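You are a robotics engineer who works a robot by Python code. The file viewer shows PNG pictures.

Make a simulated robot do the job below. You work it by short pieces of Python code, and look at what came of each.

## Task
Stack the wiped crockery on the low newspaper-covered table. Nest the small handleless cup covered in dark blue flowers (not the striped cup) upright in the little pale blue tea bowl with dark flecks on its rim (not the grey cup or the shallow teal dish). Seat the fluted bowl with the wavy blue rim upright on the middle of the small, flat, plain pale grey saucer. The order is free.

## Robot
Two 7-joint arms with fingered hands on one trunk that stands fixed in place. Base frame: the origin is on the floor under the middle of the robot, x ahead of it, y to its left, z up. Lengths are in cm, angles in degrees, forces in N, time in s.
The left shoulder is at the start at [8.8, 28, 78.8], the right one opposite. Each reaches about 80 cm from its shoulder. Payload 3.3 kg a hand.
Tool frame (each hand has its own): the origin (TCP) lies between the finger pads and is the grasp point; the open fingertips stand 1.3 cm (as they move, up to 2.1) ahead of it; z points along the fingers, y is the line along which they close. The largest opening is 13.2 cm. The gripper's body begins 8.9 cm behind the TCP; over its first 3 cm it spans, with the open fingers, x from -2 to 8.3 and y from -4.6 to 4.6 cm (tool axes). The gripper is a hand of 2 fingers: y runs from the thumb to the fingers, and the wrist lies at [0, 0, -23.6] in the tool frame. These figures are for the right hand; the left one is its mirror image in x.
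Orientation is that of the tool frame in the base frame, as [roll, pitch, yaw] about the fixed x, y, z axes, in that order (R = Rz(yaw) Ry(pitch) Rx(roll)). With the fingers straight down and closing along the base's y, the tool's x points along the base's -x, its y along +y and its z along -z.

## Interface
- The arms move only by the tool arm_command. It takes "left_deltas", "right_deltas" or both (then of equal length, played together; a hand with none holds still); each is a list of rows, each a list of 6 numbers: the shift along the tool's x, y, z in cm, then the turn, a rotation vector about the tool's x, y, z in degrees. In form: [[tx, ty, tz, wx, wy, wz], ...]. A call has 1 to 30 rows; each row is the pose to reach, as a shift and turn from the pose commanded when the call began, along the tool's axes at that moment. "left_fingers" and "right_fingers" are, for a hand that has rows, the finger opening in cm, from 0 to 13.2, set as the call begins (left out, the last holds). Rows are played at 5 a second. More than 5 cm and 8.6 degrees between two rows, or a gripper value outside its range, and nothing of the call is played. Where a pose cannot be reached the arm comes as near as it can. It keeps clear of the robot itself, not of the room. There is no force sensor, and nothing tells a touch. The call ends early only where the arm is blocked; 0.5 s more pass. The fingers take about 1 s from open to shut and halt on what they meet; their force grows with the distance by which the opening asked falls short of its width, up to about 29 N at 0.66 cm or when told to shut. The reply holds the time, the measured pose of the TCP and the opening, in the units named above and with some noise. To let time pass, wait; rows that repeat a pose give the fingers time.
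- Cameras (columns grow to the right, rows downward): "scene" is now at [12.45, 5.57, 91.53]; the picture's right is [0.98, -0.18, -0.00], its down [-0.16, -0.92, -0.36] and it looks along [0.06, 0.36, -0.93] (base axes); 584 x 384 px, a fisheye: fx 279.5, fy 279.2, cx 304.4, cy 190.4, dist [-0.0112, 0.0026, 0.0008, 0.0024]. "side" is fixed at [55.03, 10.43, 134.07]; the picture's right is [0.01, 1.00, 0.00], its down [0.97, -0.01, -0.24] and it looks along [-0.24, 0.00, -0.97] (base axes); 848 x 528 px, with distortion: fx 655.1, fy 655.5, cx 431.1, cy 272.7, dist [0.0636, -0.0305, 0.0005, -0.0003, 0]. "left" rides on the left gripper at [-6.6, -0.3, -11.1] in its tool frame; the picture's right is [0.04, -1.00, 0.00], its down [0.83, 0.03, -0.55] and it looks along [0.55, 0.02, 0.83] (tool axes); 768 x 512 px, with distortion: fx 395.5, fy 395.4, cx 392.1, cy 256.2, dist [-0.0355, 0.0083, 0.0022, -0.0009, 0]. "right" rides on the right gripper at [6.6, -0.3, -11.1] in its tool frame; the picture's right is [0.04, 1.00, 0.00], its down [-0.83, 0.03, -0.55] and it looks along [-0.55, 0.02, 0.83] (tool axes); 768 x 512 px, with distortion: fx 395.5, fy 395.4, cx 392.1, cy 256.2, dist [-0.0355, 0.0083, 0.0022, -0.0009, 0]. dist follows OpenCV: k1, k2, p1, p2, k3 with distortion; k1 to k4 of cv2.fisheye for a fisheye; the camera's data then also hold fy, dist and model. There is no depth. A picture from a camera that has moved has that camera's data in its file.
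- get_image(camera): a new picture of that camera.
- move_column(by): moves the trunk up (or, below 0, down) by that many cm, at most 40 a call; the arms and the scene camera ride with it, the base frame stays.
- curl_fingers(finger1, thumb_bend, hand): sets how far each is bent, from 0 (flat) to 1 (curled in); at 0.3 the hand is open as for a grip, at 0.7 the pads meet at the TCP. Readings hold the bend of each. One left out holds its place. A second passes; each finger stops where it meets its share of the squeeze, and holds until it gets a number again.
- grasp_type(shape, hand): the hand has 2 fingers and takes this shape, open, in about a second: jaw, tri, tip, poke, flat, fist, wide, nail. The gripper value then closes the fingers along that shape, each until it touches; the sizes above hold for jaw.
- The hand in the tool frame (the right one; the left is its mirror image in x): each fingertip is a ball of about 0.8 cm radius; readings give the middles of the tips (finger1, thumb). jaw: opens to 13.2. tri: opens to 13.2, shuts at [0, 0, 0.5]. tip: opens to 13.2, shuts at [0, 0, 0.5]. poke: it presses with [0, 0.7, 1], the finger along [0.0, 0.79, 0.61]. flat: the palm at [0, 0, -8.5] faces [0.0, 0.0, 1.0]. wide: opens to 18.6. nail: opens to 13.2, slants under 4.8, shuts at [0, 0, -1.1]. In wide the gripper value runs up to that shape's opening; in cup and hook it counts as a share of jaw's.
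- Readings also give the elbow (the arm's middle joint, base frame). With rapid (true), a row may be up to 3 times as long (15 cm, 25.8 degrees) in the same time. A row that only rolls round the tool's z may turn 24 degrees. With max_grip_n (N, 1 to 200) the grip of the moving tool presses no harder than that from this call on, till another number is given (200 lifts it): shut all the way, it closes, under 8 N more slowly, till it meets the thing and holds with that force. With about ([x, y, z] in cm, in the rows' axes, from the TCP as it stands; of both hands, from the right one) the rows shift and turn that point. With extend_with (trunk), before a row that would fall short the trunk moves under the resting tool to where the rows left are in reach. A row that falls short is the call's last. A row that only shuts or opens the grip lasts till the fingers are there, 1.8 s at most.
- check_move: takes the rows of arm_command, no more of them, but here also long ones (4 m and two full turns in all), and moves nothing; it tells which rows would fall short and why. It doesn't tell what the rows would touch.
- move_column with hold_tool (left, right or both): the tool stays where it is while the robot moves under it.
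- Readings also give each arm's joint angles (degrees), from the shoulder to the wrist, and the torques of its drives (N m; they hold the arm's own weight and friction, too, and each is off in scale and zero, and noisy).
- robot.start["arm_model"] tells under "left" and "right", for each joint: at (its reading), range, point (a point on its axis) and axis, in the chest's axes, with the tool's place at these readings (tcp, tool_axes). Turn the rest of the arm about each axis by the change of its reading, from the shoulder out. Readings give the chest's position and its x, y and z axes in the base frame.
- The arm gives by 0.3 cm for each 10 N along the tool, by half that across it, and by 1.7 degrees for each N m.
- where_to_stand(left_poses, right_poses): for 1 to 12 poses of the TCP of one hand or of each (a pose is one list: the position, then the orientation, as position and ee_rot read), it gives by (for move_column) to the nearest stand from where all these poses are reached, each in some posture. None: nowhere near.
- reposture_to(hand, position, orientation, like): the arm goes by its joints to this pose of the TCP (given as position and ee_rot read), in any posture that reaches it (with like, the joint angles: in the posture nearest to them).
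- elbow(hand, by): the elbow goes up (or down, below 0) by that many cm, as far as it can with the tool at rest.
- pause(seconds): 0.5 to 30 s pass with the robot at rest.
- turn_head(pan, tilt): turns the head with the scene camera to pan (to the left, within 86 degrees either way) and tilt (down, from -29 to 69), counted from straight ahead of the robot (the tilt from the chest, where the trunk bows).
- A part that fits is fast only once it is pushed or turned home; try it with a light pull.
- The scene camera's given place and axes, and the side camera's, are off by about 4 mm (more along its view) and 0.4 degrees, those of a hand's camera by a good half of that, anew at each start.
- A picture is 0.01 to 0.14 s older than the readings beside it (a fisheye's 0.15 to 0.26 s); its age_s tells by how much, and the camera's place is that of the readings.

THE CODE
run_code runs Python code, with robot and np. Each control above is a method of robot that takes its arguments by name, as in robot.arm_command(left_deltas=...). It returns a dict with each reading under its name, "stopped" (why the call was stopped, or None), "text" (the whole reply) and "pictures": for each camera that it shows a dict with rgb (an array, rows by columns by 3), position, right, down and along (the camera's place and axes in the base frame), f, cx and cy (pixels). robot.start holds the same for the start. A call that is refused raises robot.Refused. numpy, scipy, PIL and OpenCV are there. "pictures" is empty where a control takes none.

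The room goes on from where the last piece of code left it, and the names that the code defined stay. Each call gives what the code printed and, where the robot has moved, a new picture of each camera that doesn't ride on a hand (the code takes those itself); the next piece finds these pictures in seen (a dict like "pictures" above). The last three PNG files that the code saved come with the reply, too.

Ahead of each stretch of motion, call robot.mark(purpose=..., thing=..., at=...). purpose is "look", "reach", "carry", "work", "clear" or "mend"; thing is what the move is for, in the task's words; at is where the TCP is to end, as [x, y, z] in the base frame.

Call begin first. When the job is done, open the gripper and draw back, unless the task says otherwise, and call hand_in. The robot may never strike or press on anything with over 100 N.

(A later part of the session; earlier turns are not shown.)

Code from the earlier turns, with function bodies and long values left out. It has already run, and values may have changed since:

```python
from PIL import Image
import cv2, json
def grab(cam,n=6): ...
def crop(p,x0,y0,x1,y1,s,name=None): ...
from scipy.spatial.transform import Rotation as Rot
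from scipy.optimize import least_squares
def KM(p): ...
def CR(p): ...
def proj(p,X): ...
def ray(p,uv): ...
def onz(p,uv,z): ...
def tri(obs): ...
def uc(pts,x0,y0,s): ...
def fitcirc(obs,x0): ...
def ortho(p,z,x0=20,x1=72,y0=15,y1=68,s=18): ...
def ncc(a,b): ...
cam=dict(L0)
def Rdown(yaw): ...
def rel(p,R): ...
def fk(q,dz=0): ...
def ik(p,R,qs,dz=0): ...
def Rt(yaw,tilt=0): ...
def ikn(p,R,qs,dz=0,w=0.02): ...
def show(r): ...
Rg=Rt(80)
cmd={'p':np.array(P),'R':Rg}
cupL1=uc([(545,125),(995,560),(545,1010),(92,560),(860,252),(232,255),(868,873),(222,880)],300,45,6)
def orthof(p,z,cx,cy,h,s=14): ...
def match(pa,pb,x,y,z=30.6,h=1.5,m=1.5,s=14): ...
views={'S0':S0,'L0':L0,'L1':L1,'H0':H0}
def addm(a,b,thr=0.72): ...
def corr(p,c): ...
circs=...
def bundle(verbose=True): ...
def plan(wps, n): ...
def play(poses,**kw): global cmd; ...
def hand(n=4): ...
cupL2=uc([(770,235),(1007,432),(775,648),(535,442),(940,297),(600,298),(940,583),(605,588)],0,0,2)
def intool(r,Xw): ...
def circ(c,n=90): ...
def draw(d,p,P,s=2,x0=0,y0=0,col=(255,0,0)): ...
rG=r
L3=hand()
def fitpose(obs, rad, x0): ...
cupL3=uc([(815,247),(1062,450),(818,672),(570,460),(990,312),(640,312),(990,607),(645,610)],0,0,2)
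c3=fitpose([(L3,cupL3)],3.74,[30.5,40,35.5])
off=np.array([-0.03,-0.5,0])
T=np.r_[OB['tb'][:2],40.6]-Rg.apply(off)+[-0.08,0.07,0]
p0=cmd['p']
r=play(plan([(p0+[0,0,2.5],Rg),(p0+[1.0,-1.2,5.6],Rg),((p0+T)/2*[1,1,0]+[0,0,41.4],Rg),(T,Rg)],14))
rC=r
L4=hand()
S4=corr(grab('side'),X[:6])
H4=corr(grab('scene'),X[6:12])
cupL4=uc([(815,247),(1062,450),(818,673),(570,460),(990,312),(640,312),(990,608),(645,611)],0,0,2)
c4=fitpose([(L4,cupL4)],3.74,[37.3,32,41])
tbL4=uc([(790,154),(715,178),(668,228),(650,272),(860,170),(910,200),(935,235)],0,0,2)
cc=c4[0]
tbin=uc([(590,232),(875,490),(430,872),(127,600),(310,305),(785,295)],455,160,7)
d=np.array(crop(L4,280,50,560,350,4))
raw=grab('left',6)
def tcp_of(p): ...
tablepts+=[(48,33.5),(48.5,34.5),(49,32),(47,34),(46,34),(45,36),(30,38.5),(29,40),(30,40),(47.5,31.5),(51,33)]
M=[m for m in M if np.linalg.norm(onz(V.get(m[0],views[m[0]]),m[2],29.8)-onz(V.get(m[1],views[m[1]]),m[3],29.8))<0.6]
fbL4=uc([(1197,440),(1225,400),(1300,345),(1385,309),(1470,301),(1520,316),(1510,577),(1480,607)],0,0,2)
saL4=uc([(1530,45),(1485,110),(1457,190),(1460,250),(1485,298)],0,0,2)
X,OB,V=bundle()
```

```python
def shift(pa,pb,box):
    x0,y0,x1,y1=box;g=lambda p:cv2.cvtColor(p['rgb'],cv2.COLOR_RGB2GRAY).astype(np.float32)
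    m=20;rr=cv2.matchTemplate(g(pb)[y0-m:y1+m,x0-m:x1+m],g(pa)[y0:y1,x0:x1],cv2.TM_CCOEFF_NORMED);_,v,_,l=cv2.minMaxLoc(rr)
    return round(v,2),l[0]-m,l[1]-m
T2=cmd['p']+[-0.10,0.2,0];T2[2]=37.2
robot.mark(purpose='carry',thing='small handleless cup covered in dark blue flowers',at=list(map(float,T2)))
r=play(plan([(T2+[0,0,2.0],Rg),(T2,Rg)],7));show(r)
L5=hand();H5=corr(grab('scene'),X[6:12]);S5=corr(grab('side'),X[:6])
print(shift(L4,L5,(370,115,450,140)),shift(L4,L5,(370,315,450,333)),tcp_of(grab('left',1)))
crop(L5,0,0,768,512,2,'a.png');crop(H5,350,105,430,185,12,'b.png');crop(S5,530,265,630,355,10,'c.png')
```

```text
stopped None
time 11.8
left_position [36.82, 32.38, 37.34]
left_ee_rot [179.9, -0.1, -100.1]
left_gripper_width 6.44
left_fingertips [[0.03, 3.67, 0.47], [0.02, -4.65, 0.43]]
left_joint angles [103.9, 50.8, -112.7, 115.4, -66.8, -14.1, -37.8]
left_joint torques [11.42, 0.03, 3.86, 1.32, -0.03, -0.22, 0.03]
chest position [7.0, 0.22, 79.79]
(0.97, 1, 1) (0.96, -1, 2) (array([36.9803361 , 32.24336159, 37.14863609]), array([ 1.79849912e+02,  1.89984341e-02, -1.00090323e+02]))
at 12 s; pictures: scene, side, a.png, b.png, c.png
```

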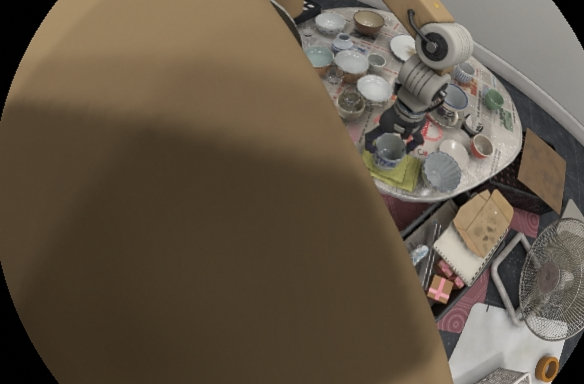

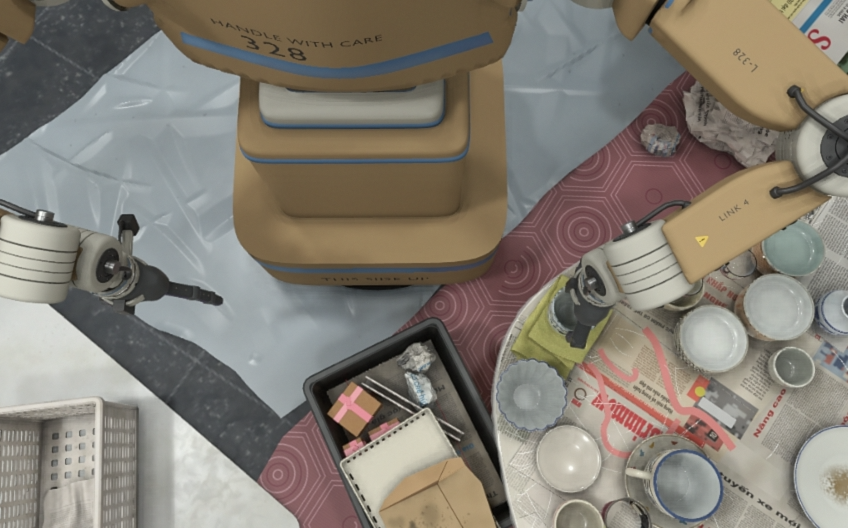

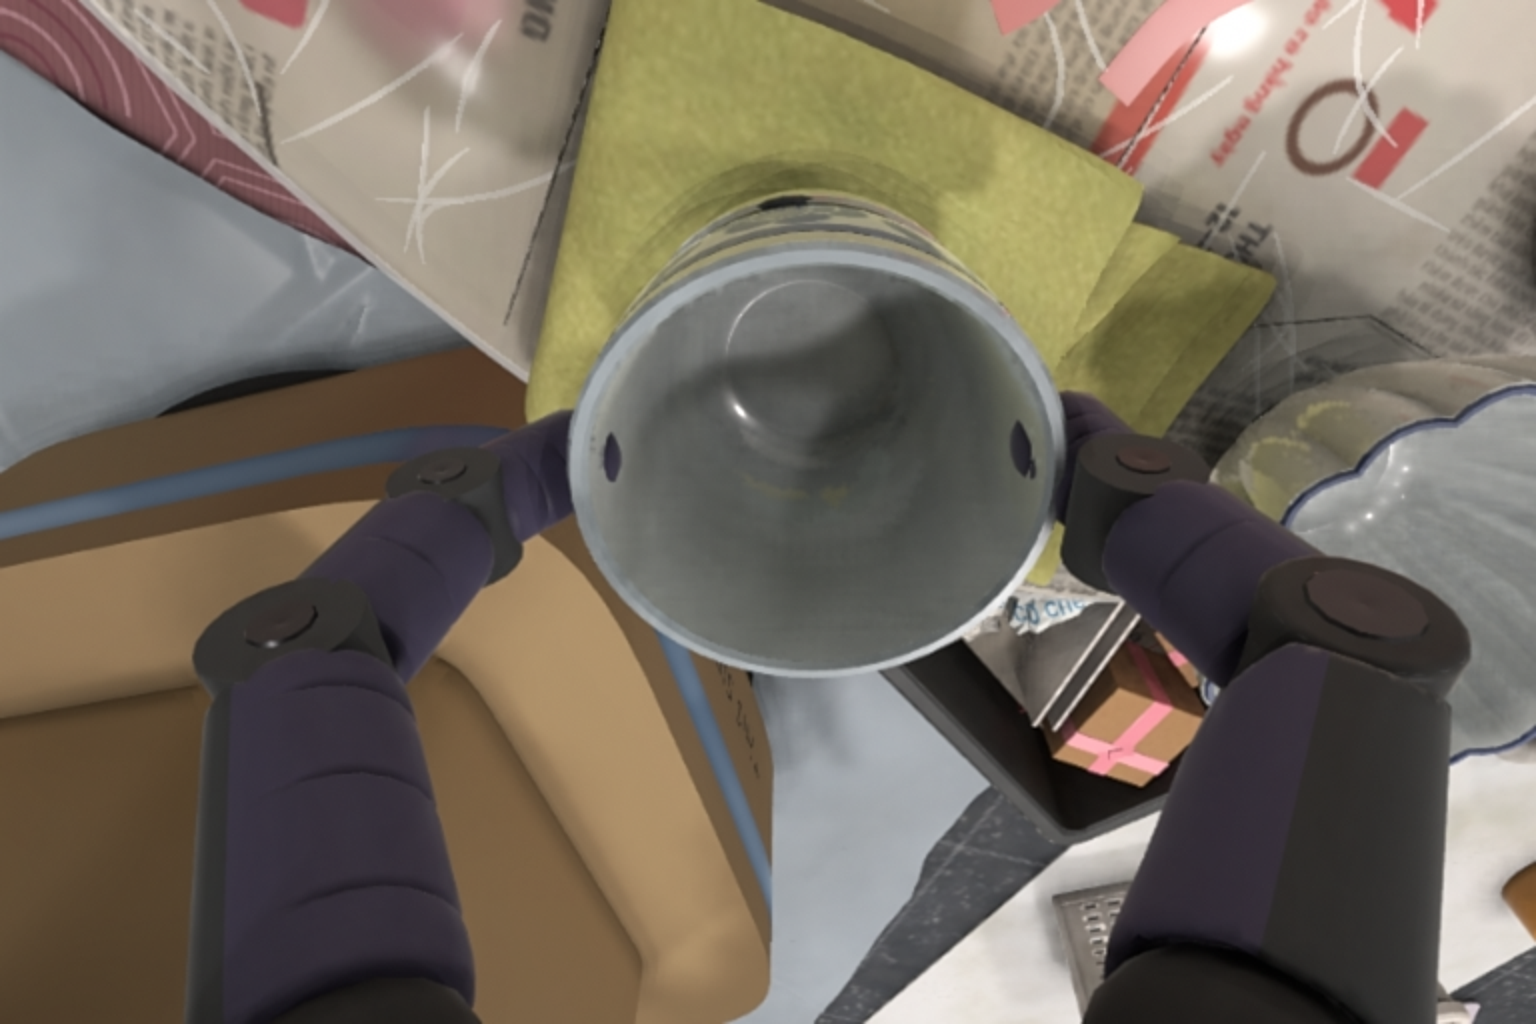

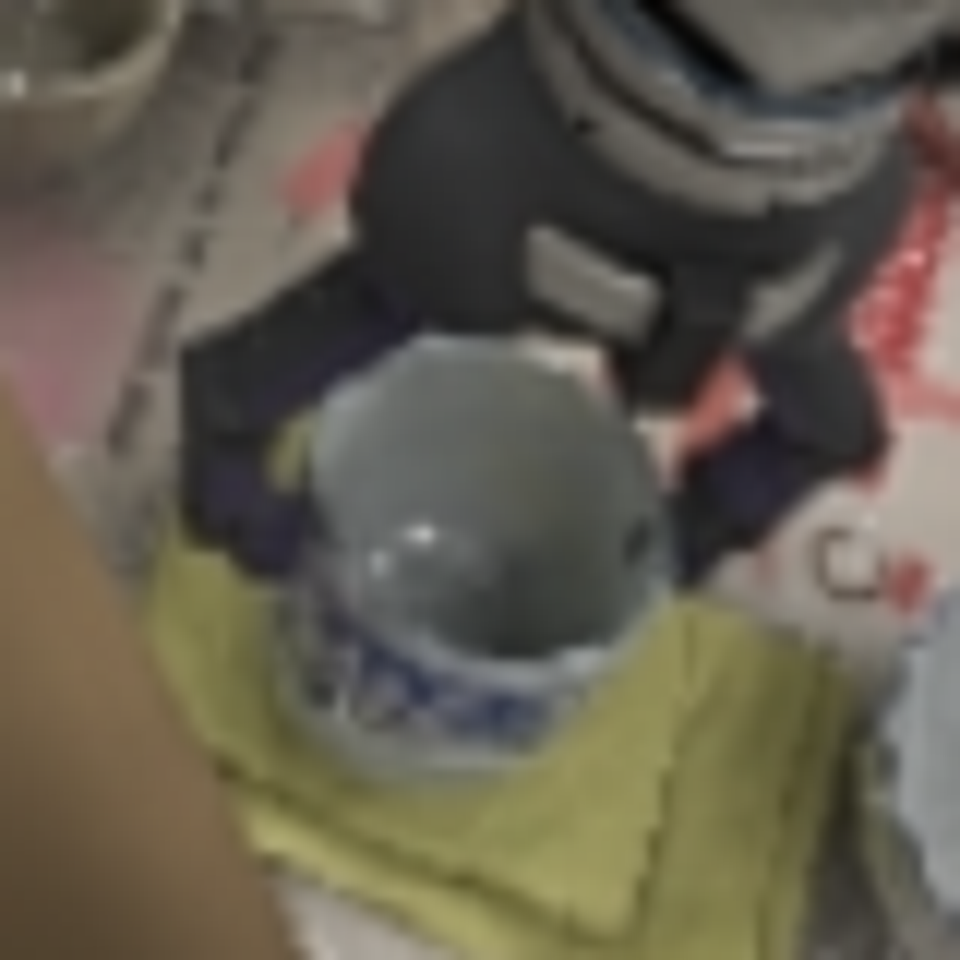

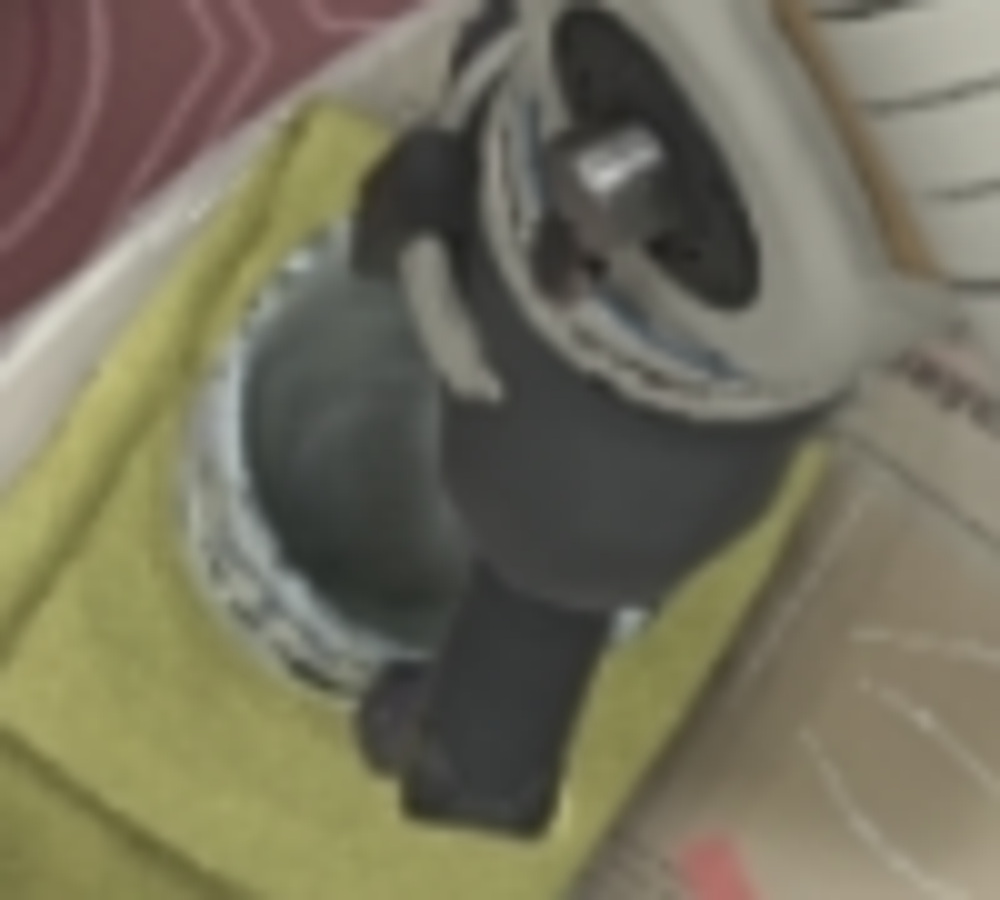

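```python
q=np.array(r['left_joint angles']);J=np.array([(fk(q+np.eye(7)[i]*0.1)[0]-fk(q)[0])/np.radians(0.1)/100 for i in range(7)]);print('Nm per N up',(-J[:,2]).round(3))
T3=cmd['p']+[0,0,-0.3]
robot.mark(purpose='carry',thing='small handleless cup covered in dark blue flowers',at=list(map(float,T3)))
r=play(plan([(T3,Rg)],2));show(r)
L6=hand()
print(shift(L5,L6,(370,115,450,140)),shift(L5,L6,(370,315,450,333)),'bg',shift(L5,L6,(630,30,720,100)),shift(L5,L6,(170,40,260,140)),tcp_of(grab('left',1)))
im=Image.new('RGB',(1680,1000));im.paste(crop(L5,270,85,550,345,3),(0,0));im.paste(crop(L6,270,85,550,345,3),(840,0));im.crop((0,0,1680,780)).save('a.png')
```

```text
Nm per N up [-0.279 -0.004 -0.189 -0.045 -0.    -0.001 -0.   ]
stopped None
time 12.3
left_position [36.77, 32.38, 37.18]
left_ee_rot [179.8, -0.1, -100.2]
left_gripper_width 6.44
left_fingertips [[0.03, 3.67, 0.47], [0.02, -4.65, 0.43]]
left_joint angles [103.5, 50.8, -112.8, 115.3, -66.6, -14.4, -38.0]
left_joint torques [10.76, 0.14, 3.3, 1.45, -0.05, -0.34, 0.03]
chest position [7.0, 0.21, 79.79]
(0.96, 1, 1) (0.98, 0, 1) bg (0.99, 3, 0) (0.97, -1, 1) (array([37.01775116, 32.32909274, 37.03039379]), array([-1.79964578e+02,  8.19000091e-02, -1.00091244e+02]))
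at 12 s; pictures: scene, side, a.png
```

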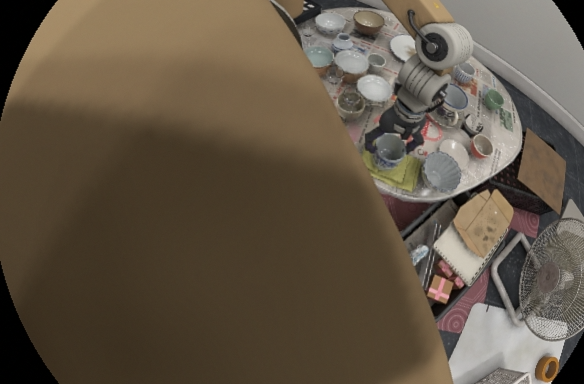

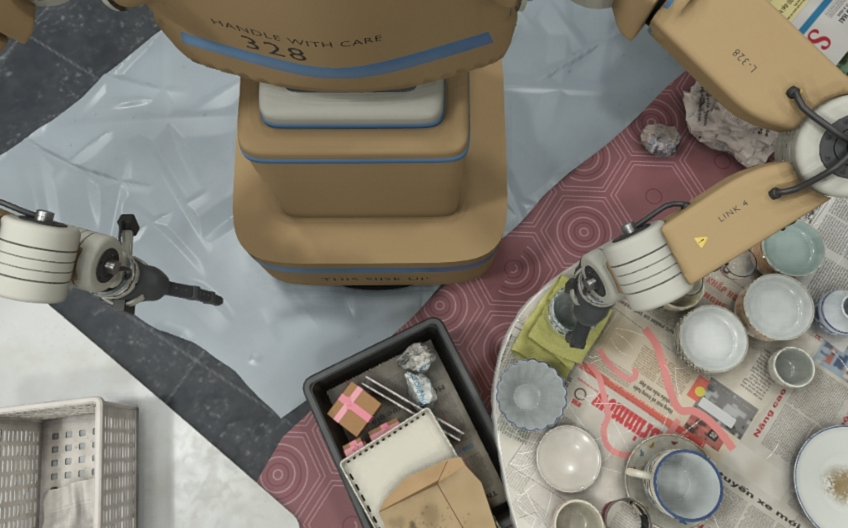

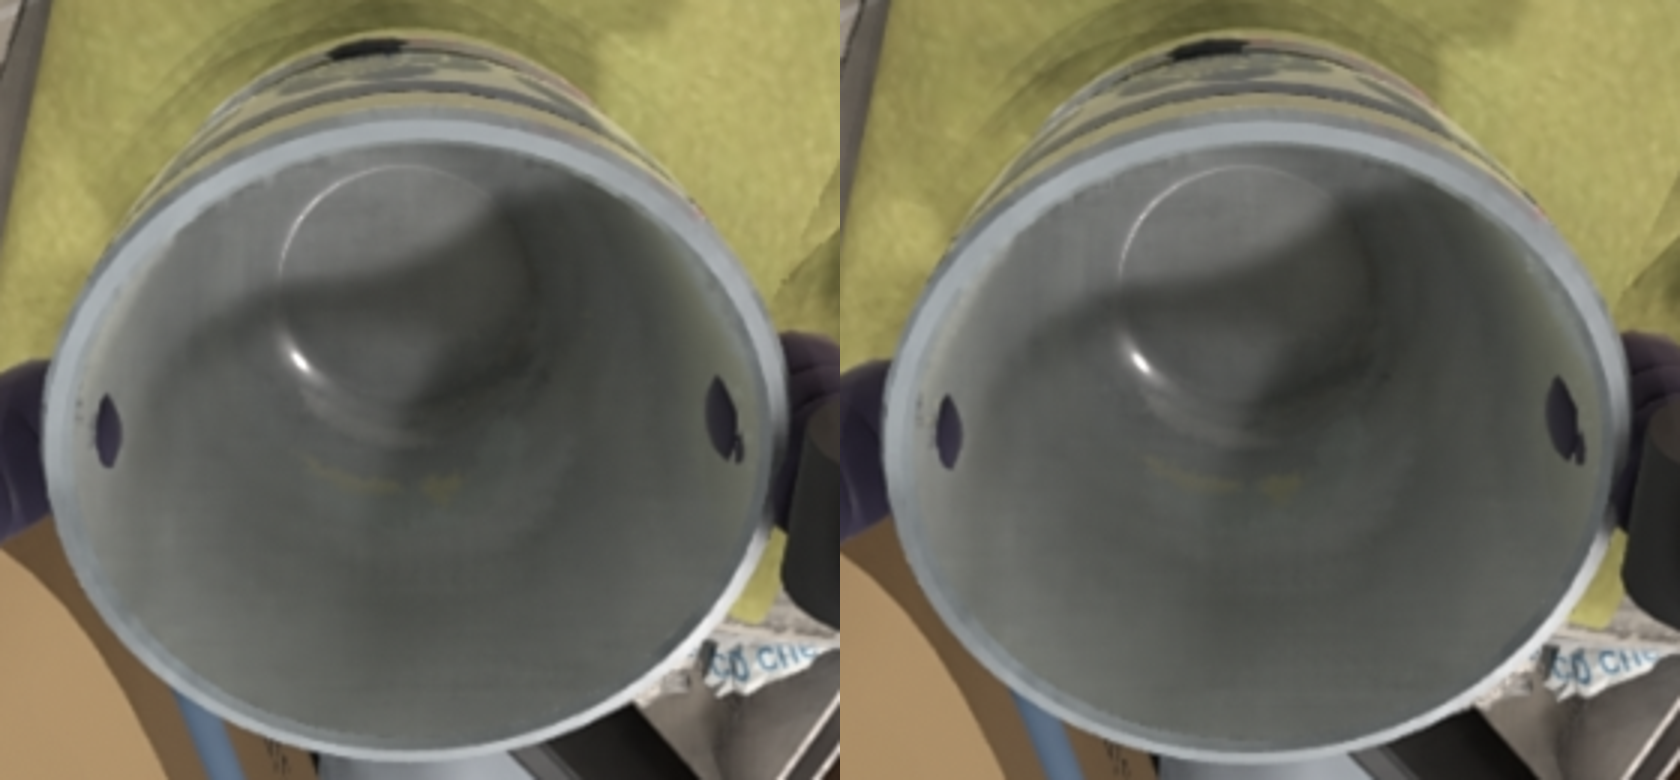

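```python
robot.mark(purpose='clear',thing='small handleless cup covered in dark blue flowers',at=list(map(float,cmd['p'])))
r=play([(cmd['p'],cmd['R'])],left_fingers=10.8);show(r)
L7=hand();crop(L7,0,0,768,512,2,'a.png')
Rb=Rt(30,15)
PB=np.r_[OB['fb'][:2],35.4]; PRE=PB+[0,0,8.0]
p0=cmd['p']
pl=plan([(p0+[0,0,3.0],Rg),(p0+[1.2,-0.6,6.2],Rt(75,1.5)),((p0+PRE)/2*[1,1,0]+[0,0,44.5],Rt(53,8)),(PRE,Rb)],16)
print(robot.check_move(left_deltas=[rel(p,R) for p,R in pl+[(PB,Rb),(PB+[0,0,3],Rb),(np.r_[OB['sa'][:2],38.5],Rb),(np.r_[OB['sa'][:2],35.5],Rb),([55,30,50],Rb)]])['text'])
prev=(cmd['p'],cmd['R'])
for p,R in pl: print(p.round(1),round(np.linalg.norm(p-prev[0]),1),round(np.degrees((prev[1].inv()*R).magnitude()),1));prev=(p,R)
```

```text
stopped None
time 13.7
left_position [36.49, 32.36, 37.01]
left_ee_rot [179.9, 0.0, -100.2]
left_gripper_width 10.87
left_fingertips [[0.0, 6.24, 0.48], [-0.06, -6.21, 0.51]]
left_joint angles [103.2, 50.7, -112.9, 115.0, -66.3, -14.6, -38.2]
left_joint torques [12.84, 0.34, 4.32, 2.0, 0.05, -0.13, 0.04]
chest position [7.02, 0.23, 79.78]
every row is in reach
left fingertips at the last pose, as now bent (base frame): [[52.0, 35.4, 49.5], [58.2, 24.7, 49.5]]
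[36.7 32.4 37.1] 0.2 0.0
[36.7 32.4 37.7] 0.6 0.0
[36.7 32.4 38.6] 0.9 0.0
[36.7 32.4 39.8] 1.2 0.0
[37.  32.2 41.5] 1.6 1.3
[37.7 31.9 43. ] 1.7 3.4
[38.9 31.2 43.7] 1.5 5.2
[40.7 30.3 44.2] 2.1 7.8
[42.6 29.2 44.5] 2.2 8.1
[44.2 28.3 44.5] 1.9 6.6
[45.7 27.5 44.4] 1.7 5.8
[47.  26.8 44.2] 1.5 4.9
[48.1 26.2 43.9] 1.3 3.9
[48.9 25.8 43.6] 1.0 2.9
[49.4 25.5 43.5] 0.6 1.7
[49.6 25.4 43.4] 0.2 0.6
at 14 s; pictures: scene, side, a.png
```

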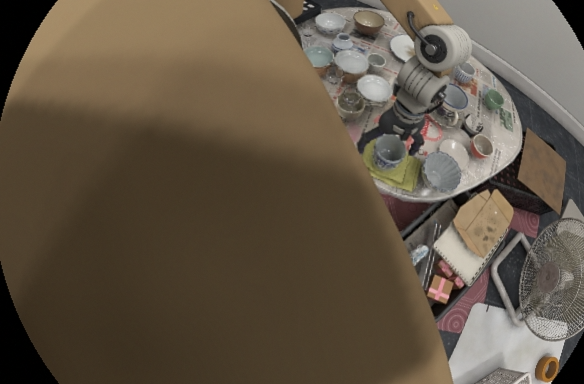

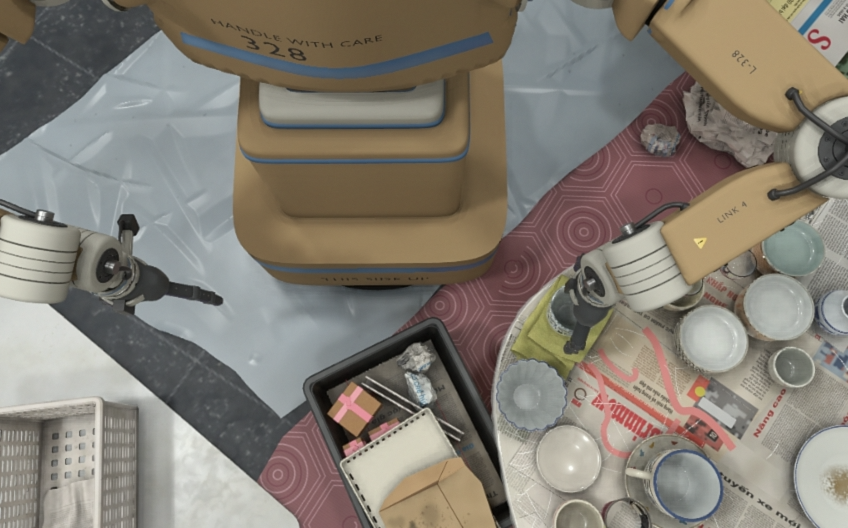

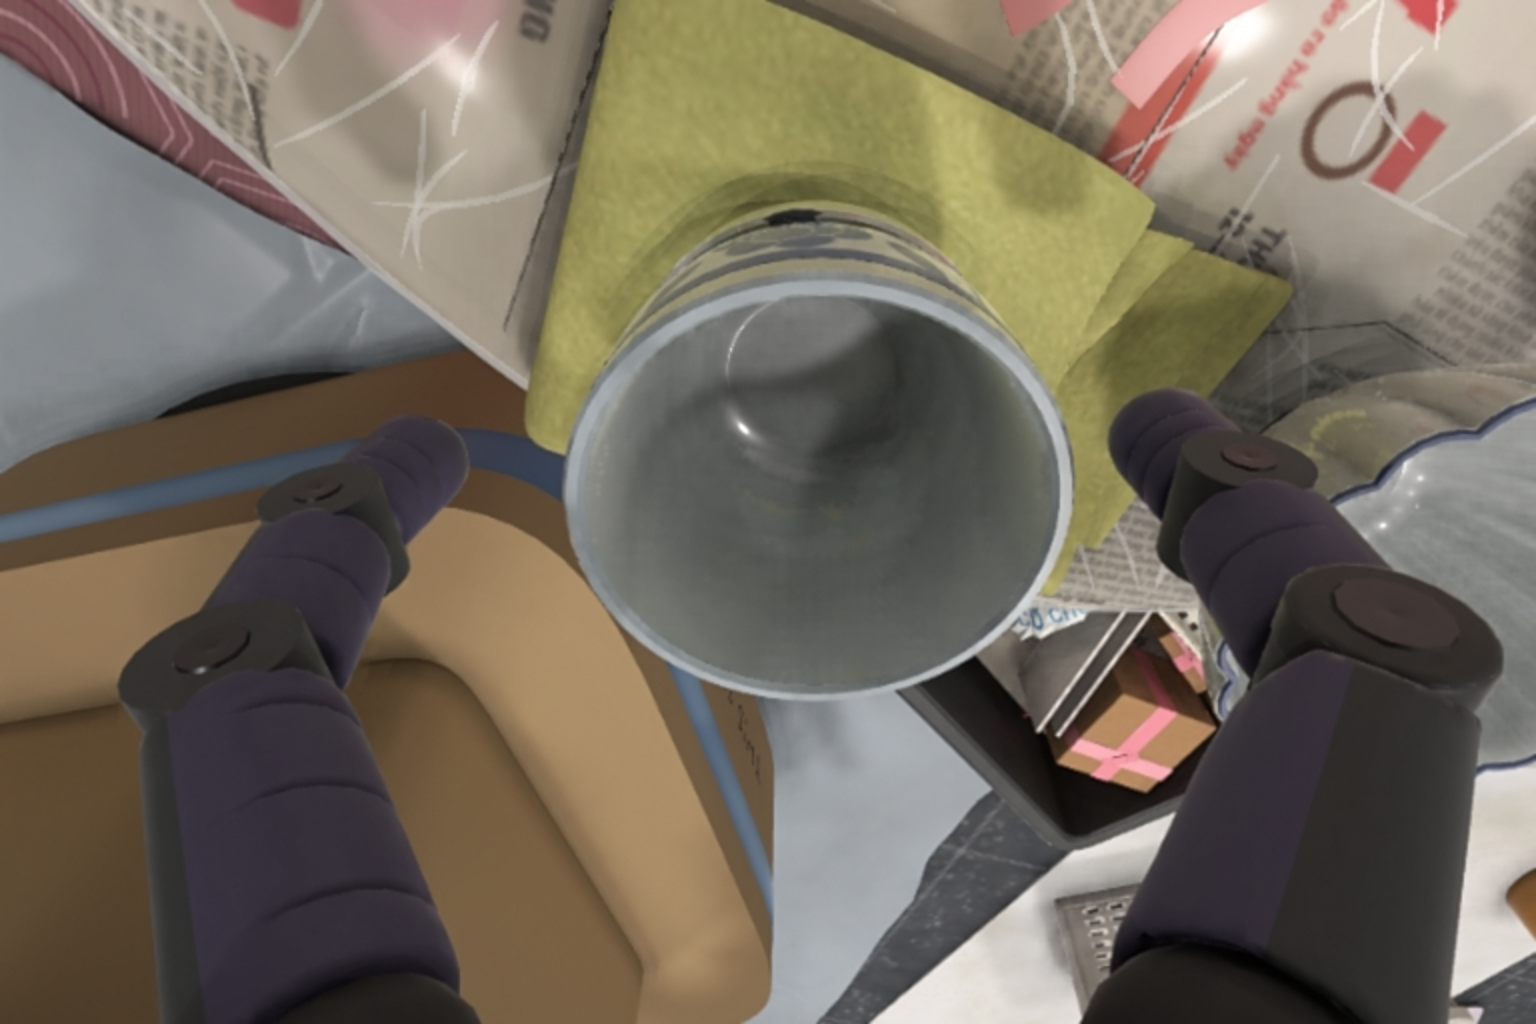

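```python
cupL7=uc([(820,279),(1074,485),(822,700),(565,495),(1000,342),(640,345),(1000,638),(645,642)],0,0,2)
print('now',fitpose([(L7,cupL7)],OB['cup'][3],[37.3,32,38]))
print('on table',fitpose([(V['L2'],cupL2)],OB['cup'][3],[30.5,40,35]),fitpose([(V['L1'],cupL1)],OB['cup'][3],[30.5,40,35]))
fl7=uc([(800,296),(745,318),(727,365),(744,428),(897,375)],0,0,2)
c7=fitpose([(L7,cupL7)],OB['cup'][3],[37.3,32,38])[0]
print('floor',least_squares(lambda x:np.linalg.norm(onz(L7,fl7,c7[2]-4.7)[:,:2]-x[:2],axis=1)-1.76,[37,32]).x)
fl2=uc([(775,267),(712,290),(695,335),(705,392),(858,350)],0,0,2)
print('floor ref',least_squares(lambda x:np.linalg.norm(onz(V['L2'],fl2,OB['cup'][2]-4.7)[:,:2]-x[:2],axis=1)-1.76,[30,40]).x,OB['cup'])
H7=corr(grab('scene'),X[6:12]);crop(H7,350,105,430,185,12,'b.png')
```

```text
now (array([37.31, 31.94, 38.25]), array([-1.7, -0.7]), np.float64(0.022))
on table (array([30.53, 39.97, 35.59]), array([1.7, 0.2]), np.float64(0.016)) (array([30.55, 40.04, 35.76]), array([ 2.1, -1.4]), np.float64(0.014))
floor [37.38269439 32.18526579]
floor ref [30.55118933 40.17103907] [30.51284928 40.03764101 35.69075157  3.72020787]
at 14 s; pictures: b.png
```

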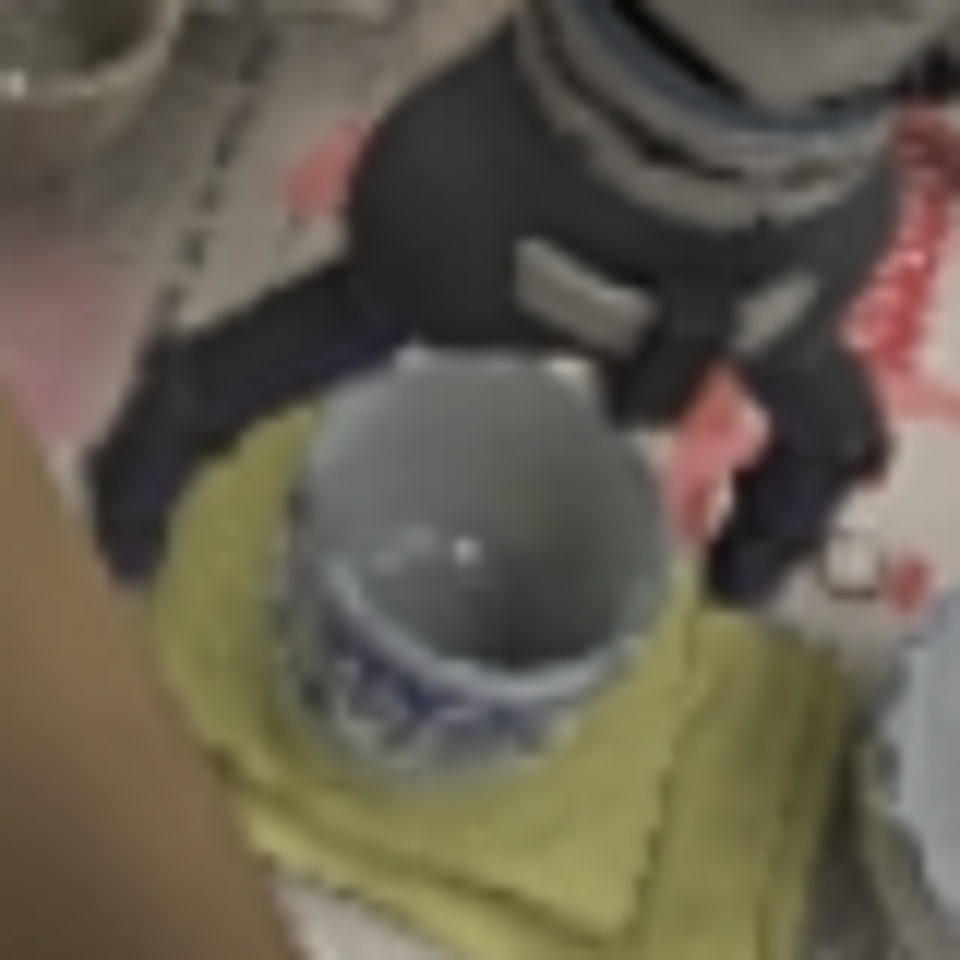

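```python
robot.mark(purpose='clear',thing='small handleless cup covered in dark blue flowers',at=list(map(float,pl[5][0])))
robot.mark(purpose='reach',thing='fluted bowl with the wavy blue rim',at=list(map(float,PRE)))
r=play(pl,left_fingers=13.2);show(r)
L8=grab('left');S8=grab('side');H8=grab('scene')
crop(L8,0,0,768,512,2,'a.png')
```

```text
stopped None
time 17.9
left_position [49.53, 25.51, 43.47]
left_ee_rot [-180.0, 15.1, -150.0]
left_gripper_width 13.19
left_fingertips [[-0.03, 7.32, 0.57], [-0.06, -7.4, 0.56]]
left_joint angles [119.7, 24.9, -120.1, 102.2, -67.0, -10.7, -74.1]
left_joint torques [16.01, 0.06, 4.42, 0.72, -0.02, -0.4, 0.08]
chest position [7.18, -0.06, 79.27]
at 18 s; pictures: scene, side, a.png
```

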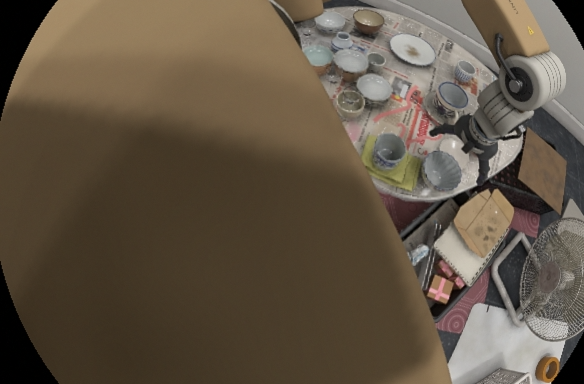

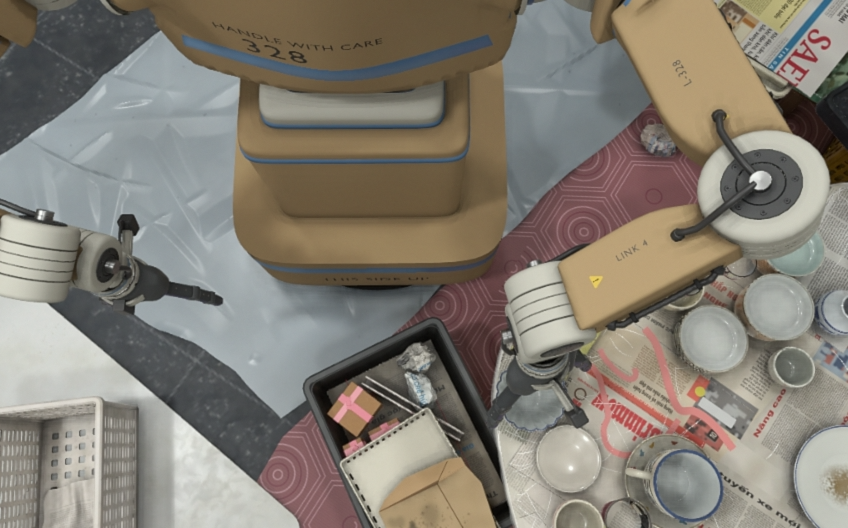

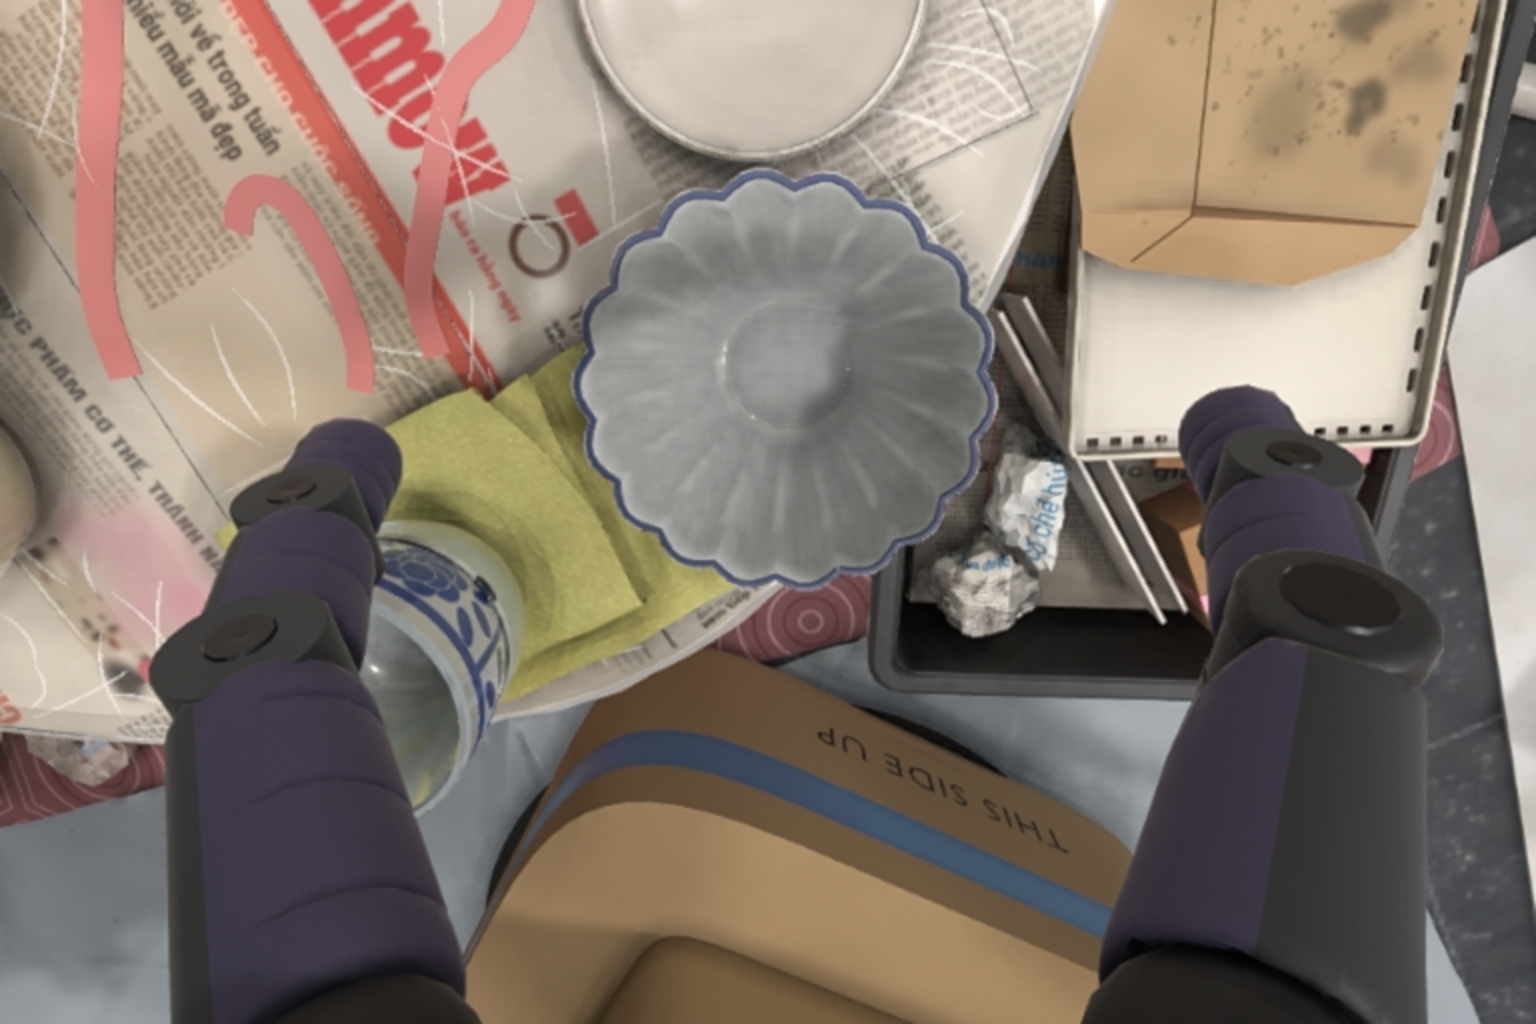

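```python
views['L8']=L8
fbL8=uc([(763,169),(828,171),(905,200),(955,252),(990,320),(998,395),(980,470),(935,535),(873,573),(805,589),(737,584),(672,558),(622,512),(586,450),(573,385),(585,315),(617,250),(680,197)],0,0,2)
saL8=uc([(580,5),(590,45),(620,98),(680,143),(755,162),(830,143),(885,98),(918,40),(925,5)],0,0,2)
fbS2=uc([(310,115),(522,330),(310,548),(100,330),(455,172),(160,172),(460,490),(165,487)],480,340,6)
circs['fb'].append(('L8',fbL8));circs['sa'].append(('L8',saL8))
tablepts+=[(50,34),(52,35),(53,37),(54,38.5),(52,41),(50,40),(48,43),(45,43),(41,44),(39,45),(58,24.5),(56,24),(44,41),(51,43)]
addm('S0','L8');addm('L1','L8');addm('L4','L8')
M=[m for m in M if np.linalg.norm(onz(V.get(m[0],views[m[0]]),m[2],29.8)-onz(V.get(m[1],views[m[1]]),m[3],29.8))<0.7]
X,OB,V=bundle();print(X[35:].reshape(-1,6).round(2))
for n in ('fb','sa'):
  for k,uv in circs[n]:
    Pp=onz(V[k],uv,OB[n][2])[:,:2]-OB[n][:2]
    print(n,k,[(int(np.degrees(np.arctan2(a[1],a[0]))),round(float(np.hypot(*a)),2)) for a in Pp])
o=ortho(V['L8'],OB['fb'][2],OB['fb'][0]-6.5,OB['fb'][0]+6.5,OB['fb'][1]-6.5,OB['fb'][1]+6.5,70).copy()
for a in range(90,160,10):
    dx,dy=np.cos(np.radians(a)),np.sin(np.radians(a))
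    for sg in (1,-1):
        cv2.line(o,(int(455+sg*dy*330),int(455+sg*dx*330)),(int(455+sg*dy*410),int(455+sg*dx*410)),(255,0,0),1);cv2.putText(o,str(a),(int(440+sg*dy*430),int(460+sg*dx*430)),0,0.5,(255,0,0),1)
Image.fromarray(o).save('a.png')
crop(L8,170,245,290,420,6,'b.png')
```

```text
S0 L8 36 41.5 0.89 (np.float32(-0.53), np.float32(0.03))
S0 L8 37 43 0.95 (np.float32(-0.51), np.float32(0.05))
S0 L8 38 44.5 0.93 (np.float32(-0.5), np.float32(0.07))
S0 L8 40 45 0.91 (np.float32(-0.43), np.float32(0.11))
S0 L8 43 38 0.77 (np.float32(-0.37), np.float32(-0.08))
S0 L8 45 39 0.86 (np.float32(-0.36), np.float32(-0.0))
S0 L8 47 41 0.87 (np.float32(-0.28), np.float32(0.04))
S0 L8 46 43 0.9 (np.float32(-0.35), np.float32(0.04))
S0 L8 43 44 0.79 (np.float32(-0.42), np.float32(0.09))
S0 L8 41 41 0.79 (np.float32(-0.44), np.float32(0.01))
S0 L8 46 35 0.83 (np.float32(-0.27), np.float32(-0.09))
S0 L8 48 37 0.92 (np.float32(-0.3), np.float32(-0.06))
S0 L8 49 33.5 0.87 (np.float32(-0.29), np.float32(-0.15))
S0 L8 51 36 0.92 (np.float32(-0.24), np.float32(-0.1))
S0 L8 50 42 0.96 (np.float32(-0.24), np.float32(0.08))
S0 L8 59 24 0.82 (np.float32(-0.07), np.float32(-0.33))
S0 L8 52 32 0.8 (np.float32(-0.14), np.float32(-0.0))
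S0 L8 36 45 0.78 (np.float32(-0.51), np.float32(0.03))
S0 L8 39 42 0.78 (np.float32(-0.41), np.float32(0.12))
S0 L8 41 43 0.88 (np.float32(-0.45), np.float32(0.1))
S0 L8 42 39 0.74 (np.float32(-0.76), np.float32(-0.3))
S0 L8 40 40 0.8 (np.float32(-0.45), np.float32(-0.03))
S0 L8 44 42 0.85 (np.float32(-0.37), np.float32(0.05))
S0 L8 48 33.5 0.85 (np.float32(-0.31), np.float32(-0.15))
S0 L8 48.5 34.5 0.89 (np.float32(-0.3), np.float32(-0.13))
S0 L8 47 34 0.85 (np.float32(-0.34), np.float32(-0.16))
S0 L8 51 33 0.92 (np.float32(-0.24), np.float32(-0.14))
S0 L8 50 34 0.89 (np.float32(-0.26), np.float32(-0.15))
S0 L8 52 35 0.87 (np.float32(-0.21), np.float32(-0.11))
S0 L8 50 40 0.94 (np.float32(-0.25), np.float32(0.03))
S0 L8 48 43 0.97 (np.float32(-0.29), np.float32(0.06))
S0 L8 45 43 0.88 (np.float32(-0.36), np.float32(0.05))
S0 L8 41 44 0.92 (np.float32(-0.42), np.float32(0.13))
S0 L8 39 45 0.95 (np.float32(-0.49), np.float32(0.08))
S0 L8 58 24.5 0.79 (np.float32(-0.12), np.float32(-0.27))
S0 L8 44 41 0.79 (np.float32(-0.35), np.float32(0.02))
L1 L8 46 35 0.87 (np.float32(-0.54), np.float32(0.7))
L1 L8 48 37 0.92 (np.float32(-0.58), np.float32(0.7))
L1 L8 49 33.5 0.88 (np.float32(-0.6), np.float32(0.71))
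L1 L8 42 39 0.81 (np.float32(0.22), np.float32(-0.65))
L1 L8 48 33.5 0.86 (np.float32(-0.6), np.float32(0.71))
L1 L8 48.5 34.5 0.91 (np.float32(-0.59), np.float32(0.72))
L1 L8 47 34 0.9 (np.float32(-0.58), np.float32(0.71))
L1 L8 45 36 0.82 (np.float32(-0.59), np.float32(0.63))
L1 L8 50 34 0.92 (np.float32(-0.6), np.float32(0.71))
rms 0.93 side [ 0.07  0.03 -0.03 -0.03 -0.05 -0.05] scene [ 0.12  0.03  0.46  0.45 -0.26 -0.27] hand [-0.08  0.14  0.07  0.02  0.02  0.04] table 29.9 0.26
cup [30.5  40.   35.68  3.72] [0.07 0.07 0.26 0.02]
tb [37.25 32.08 34.47  3.53] [0.07 0.07 0.25 0.02]
fb [49.65 25.29 36.18  5.26] [0.09 0.07 0.25 0.02]
sa [58.74 31.15 31.15  4.85] [0.12 0.09 0.27 0.03]
[[ 0.   -0.02  0.02 -0.02 -0.    0.01]
 [-0.06  0.03 -0.03  0.03  0.02 -0.  ]
 [ 0.   -0.04 -0.04 -0.04 -0.    0.02]
 [ 0.05  0.13  0.    0.08 -0.05 -0.01]
 [-0.   -0.01  0.05 -0.02  0.04 -0.01]]
fb S0 [(176, 5.21), (89, 5.19), (-2, 5.17), (-90, 5.1), (134, 5.35), (-137, 5.17), (42, 5.16), (-44, 5.22)]
fb H0 [(79, 5.22), (-22, 5.22), (-98, 5.18), (158, 4.96), (113, 5.2), (34, 5.22), (-63, 5.19), (-155, 5.11)]
fb L4 [(144, 5.07), (133, 5.25), (113, 5.27), (95, 5.31), (76, 5.25), (62, 5.13), (-34, 5.02), (-46, 5.24)]
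fb L8 [(33, 5.28), (17, 5.3), (-3, 5.35), (-21, 5.26), (-41, 5.27), (-61, 5.27), (-83, 5.31), (-105, 5.36), (-126, 5.29), (-146, 5.25), (-166, 5.25), (172, 5.29), (153, 5.26), (132, 5.28), (114, 5.3), (95, 5.25), (76, 5.3), (55, 5.26)]
sa S0 [(176, 4.89), (89, 4.86), (-1, 4.88), (-91, 4.87), (133, 5.01), (-137, 4.73), (42, 4.8), (-45, 4.94)]
sa H0 [(82, 4.82), (148, 4.69), (116, 4.77), (31, 4.73), (-21, 4.87), (-60, 4.63)]
sa L4 [(143, 4.86), (160, 4.88), (-177, 4.85), (-157, 4.77), (-135, 4.77)]
sa L8 [(127, 4.79), (139, 4.86), (157, 4.91), (-178, 4.84), (-151, 4.87), (-125, 4.88), (-102, 4.89), (-82, 4.88), (-72, 4.8)]
at 18 s; pictures: a.png, b.png
```

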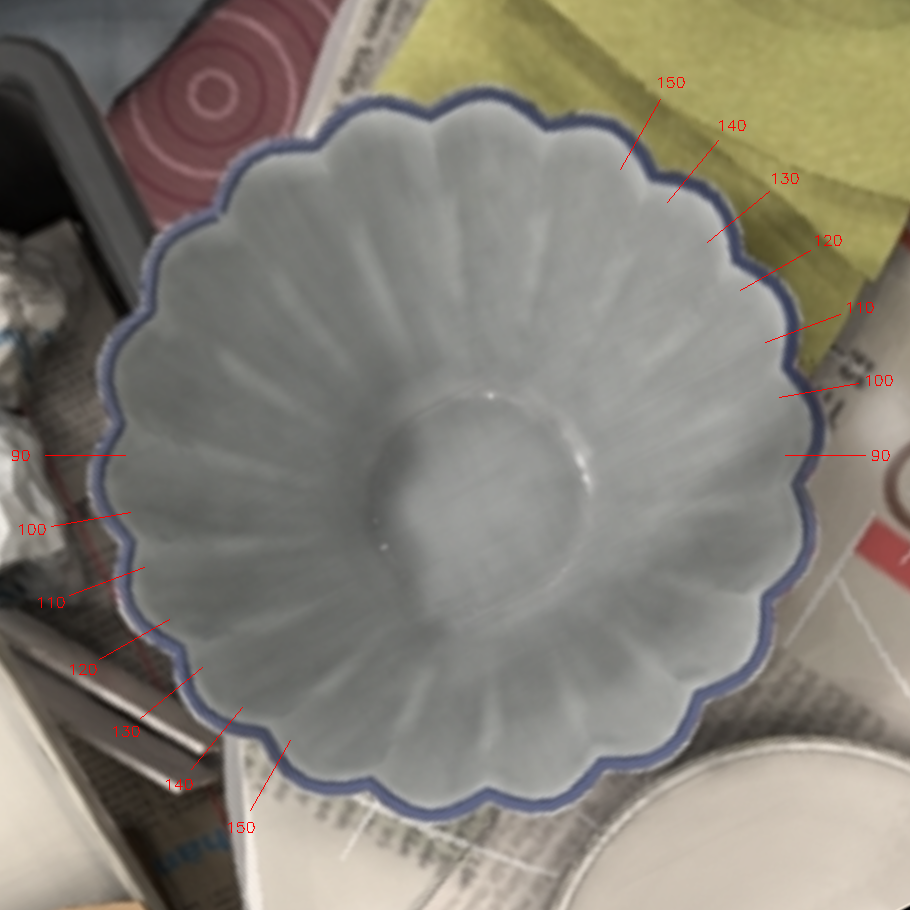

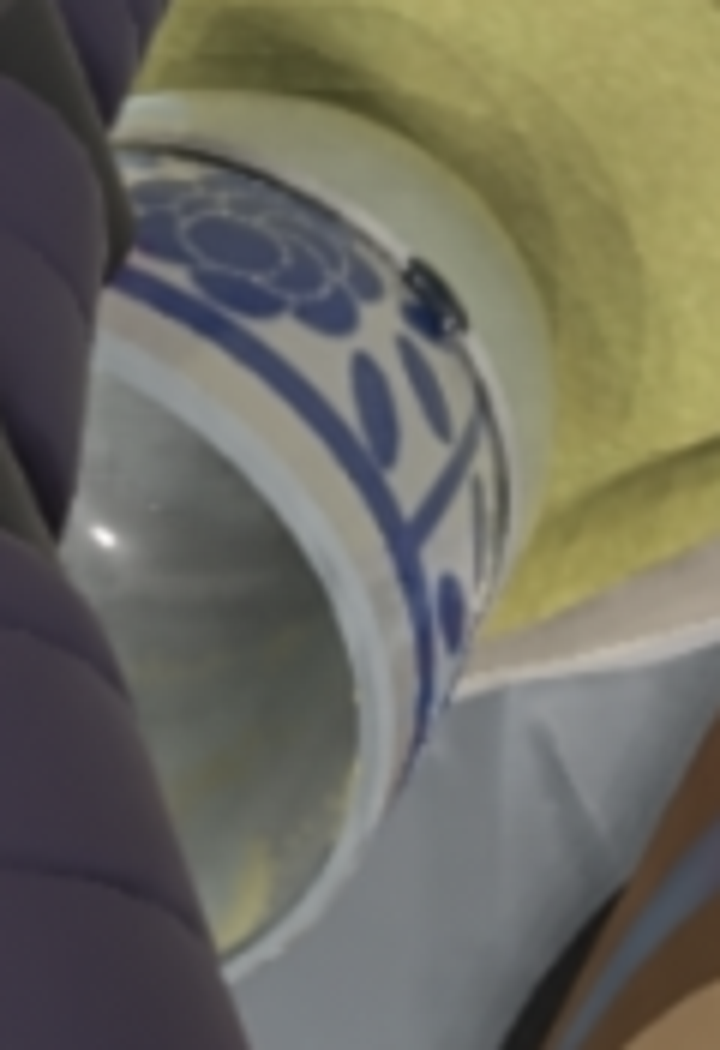

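```python
Rb=Rt(34.5,15)
GB=np.r_[OB['fb'][:2]+[-0.03,-0.05],35.35]
robot.mark(purpose='reach',thing='fluted bowl with the wavy blue rim',at=list(map(float,GB)))
r=play(plan([(GB+[0,0,3.5],Rb),(GB,Rb)],7),left_fingers=12.6);show(r)
L9=grab('left');crop(L9,0,0,768,512,2,'a.png')
d=np.array(crop(L9,0,0,768,512,2));L9c=corr(L9,X[12:18])
for n in ('fb','sa'): draw(d,L9c,circ(OB[n]))
Image.fromarray(d).save('a.png');print(intool(r,OB['fb'][:3]))
```

```text
stopped None
time 19.6
left_position [49.5, 25.23, 35.39]
left_ee_rot [179.9, 15.0, -145.5]
left_gripper_width 12.53
left_fingertips [[0.02, 7.01, 0.46], [0.01, -7.2, 0.51]]
left_joint angles [107.8, 20.7, -123.1, 91.0, -60.4, -16.6, -74.6]
left_joint torques [17.2, 0.17, 4.17, 1.05, 0.03, -0.4, 0.05]
chest position [7.19, -0.06, 79.27]
[-0.35457189 -0.03832237 -0.72449456]
at 20 s; pictures: scene, side, a.png
```

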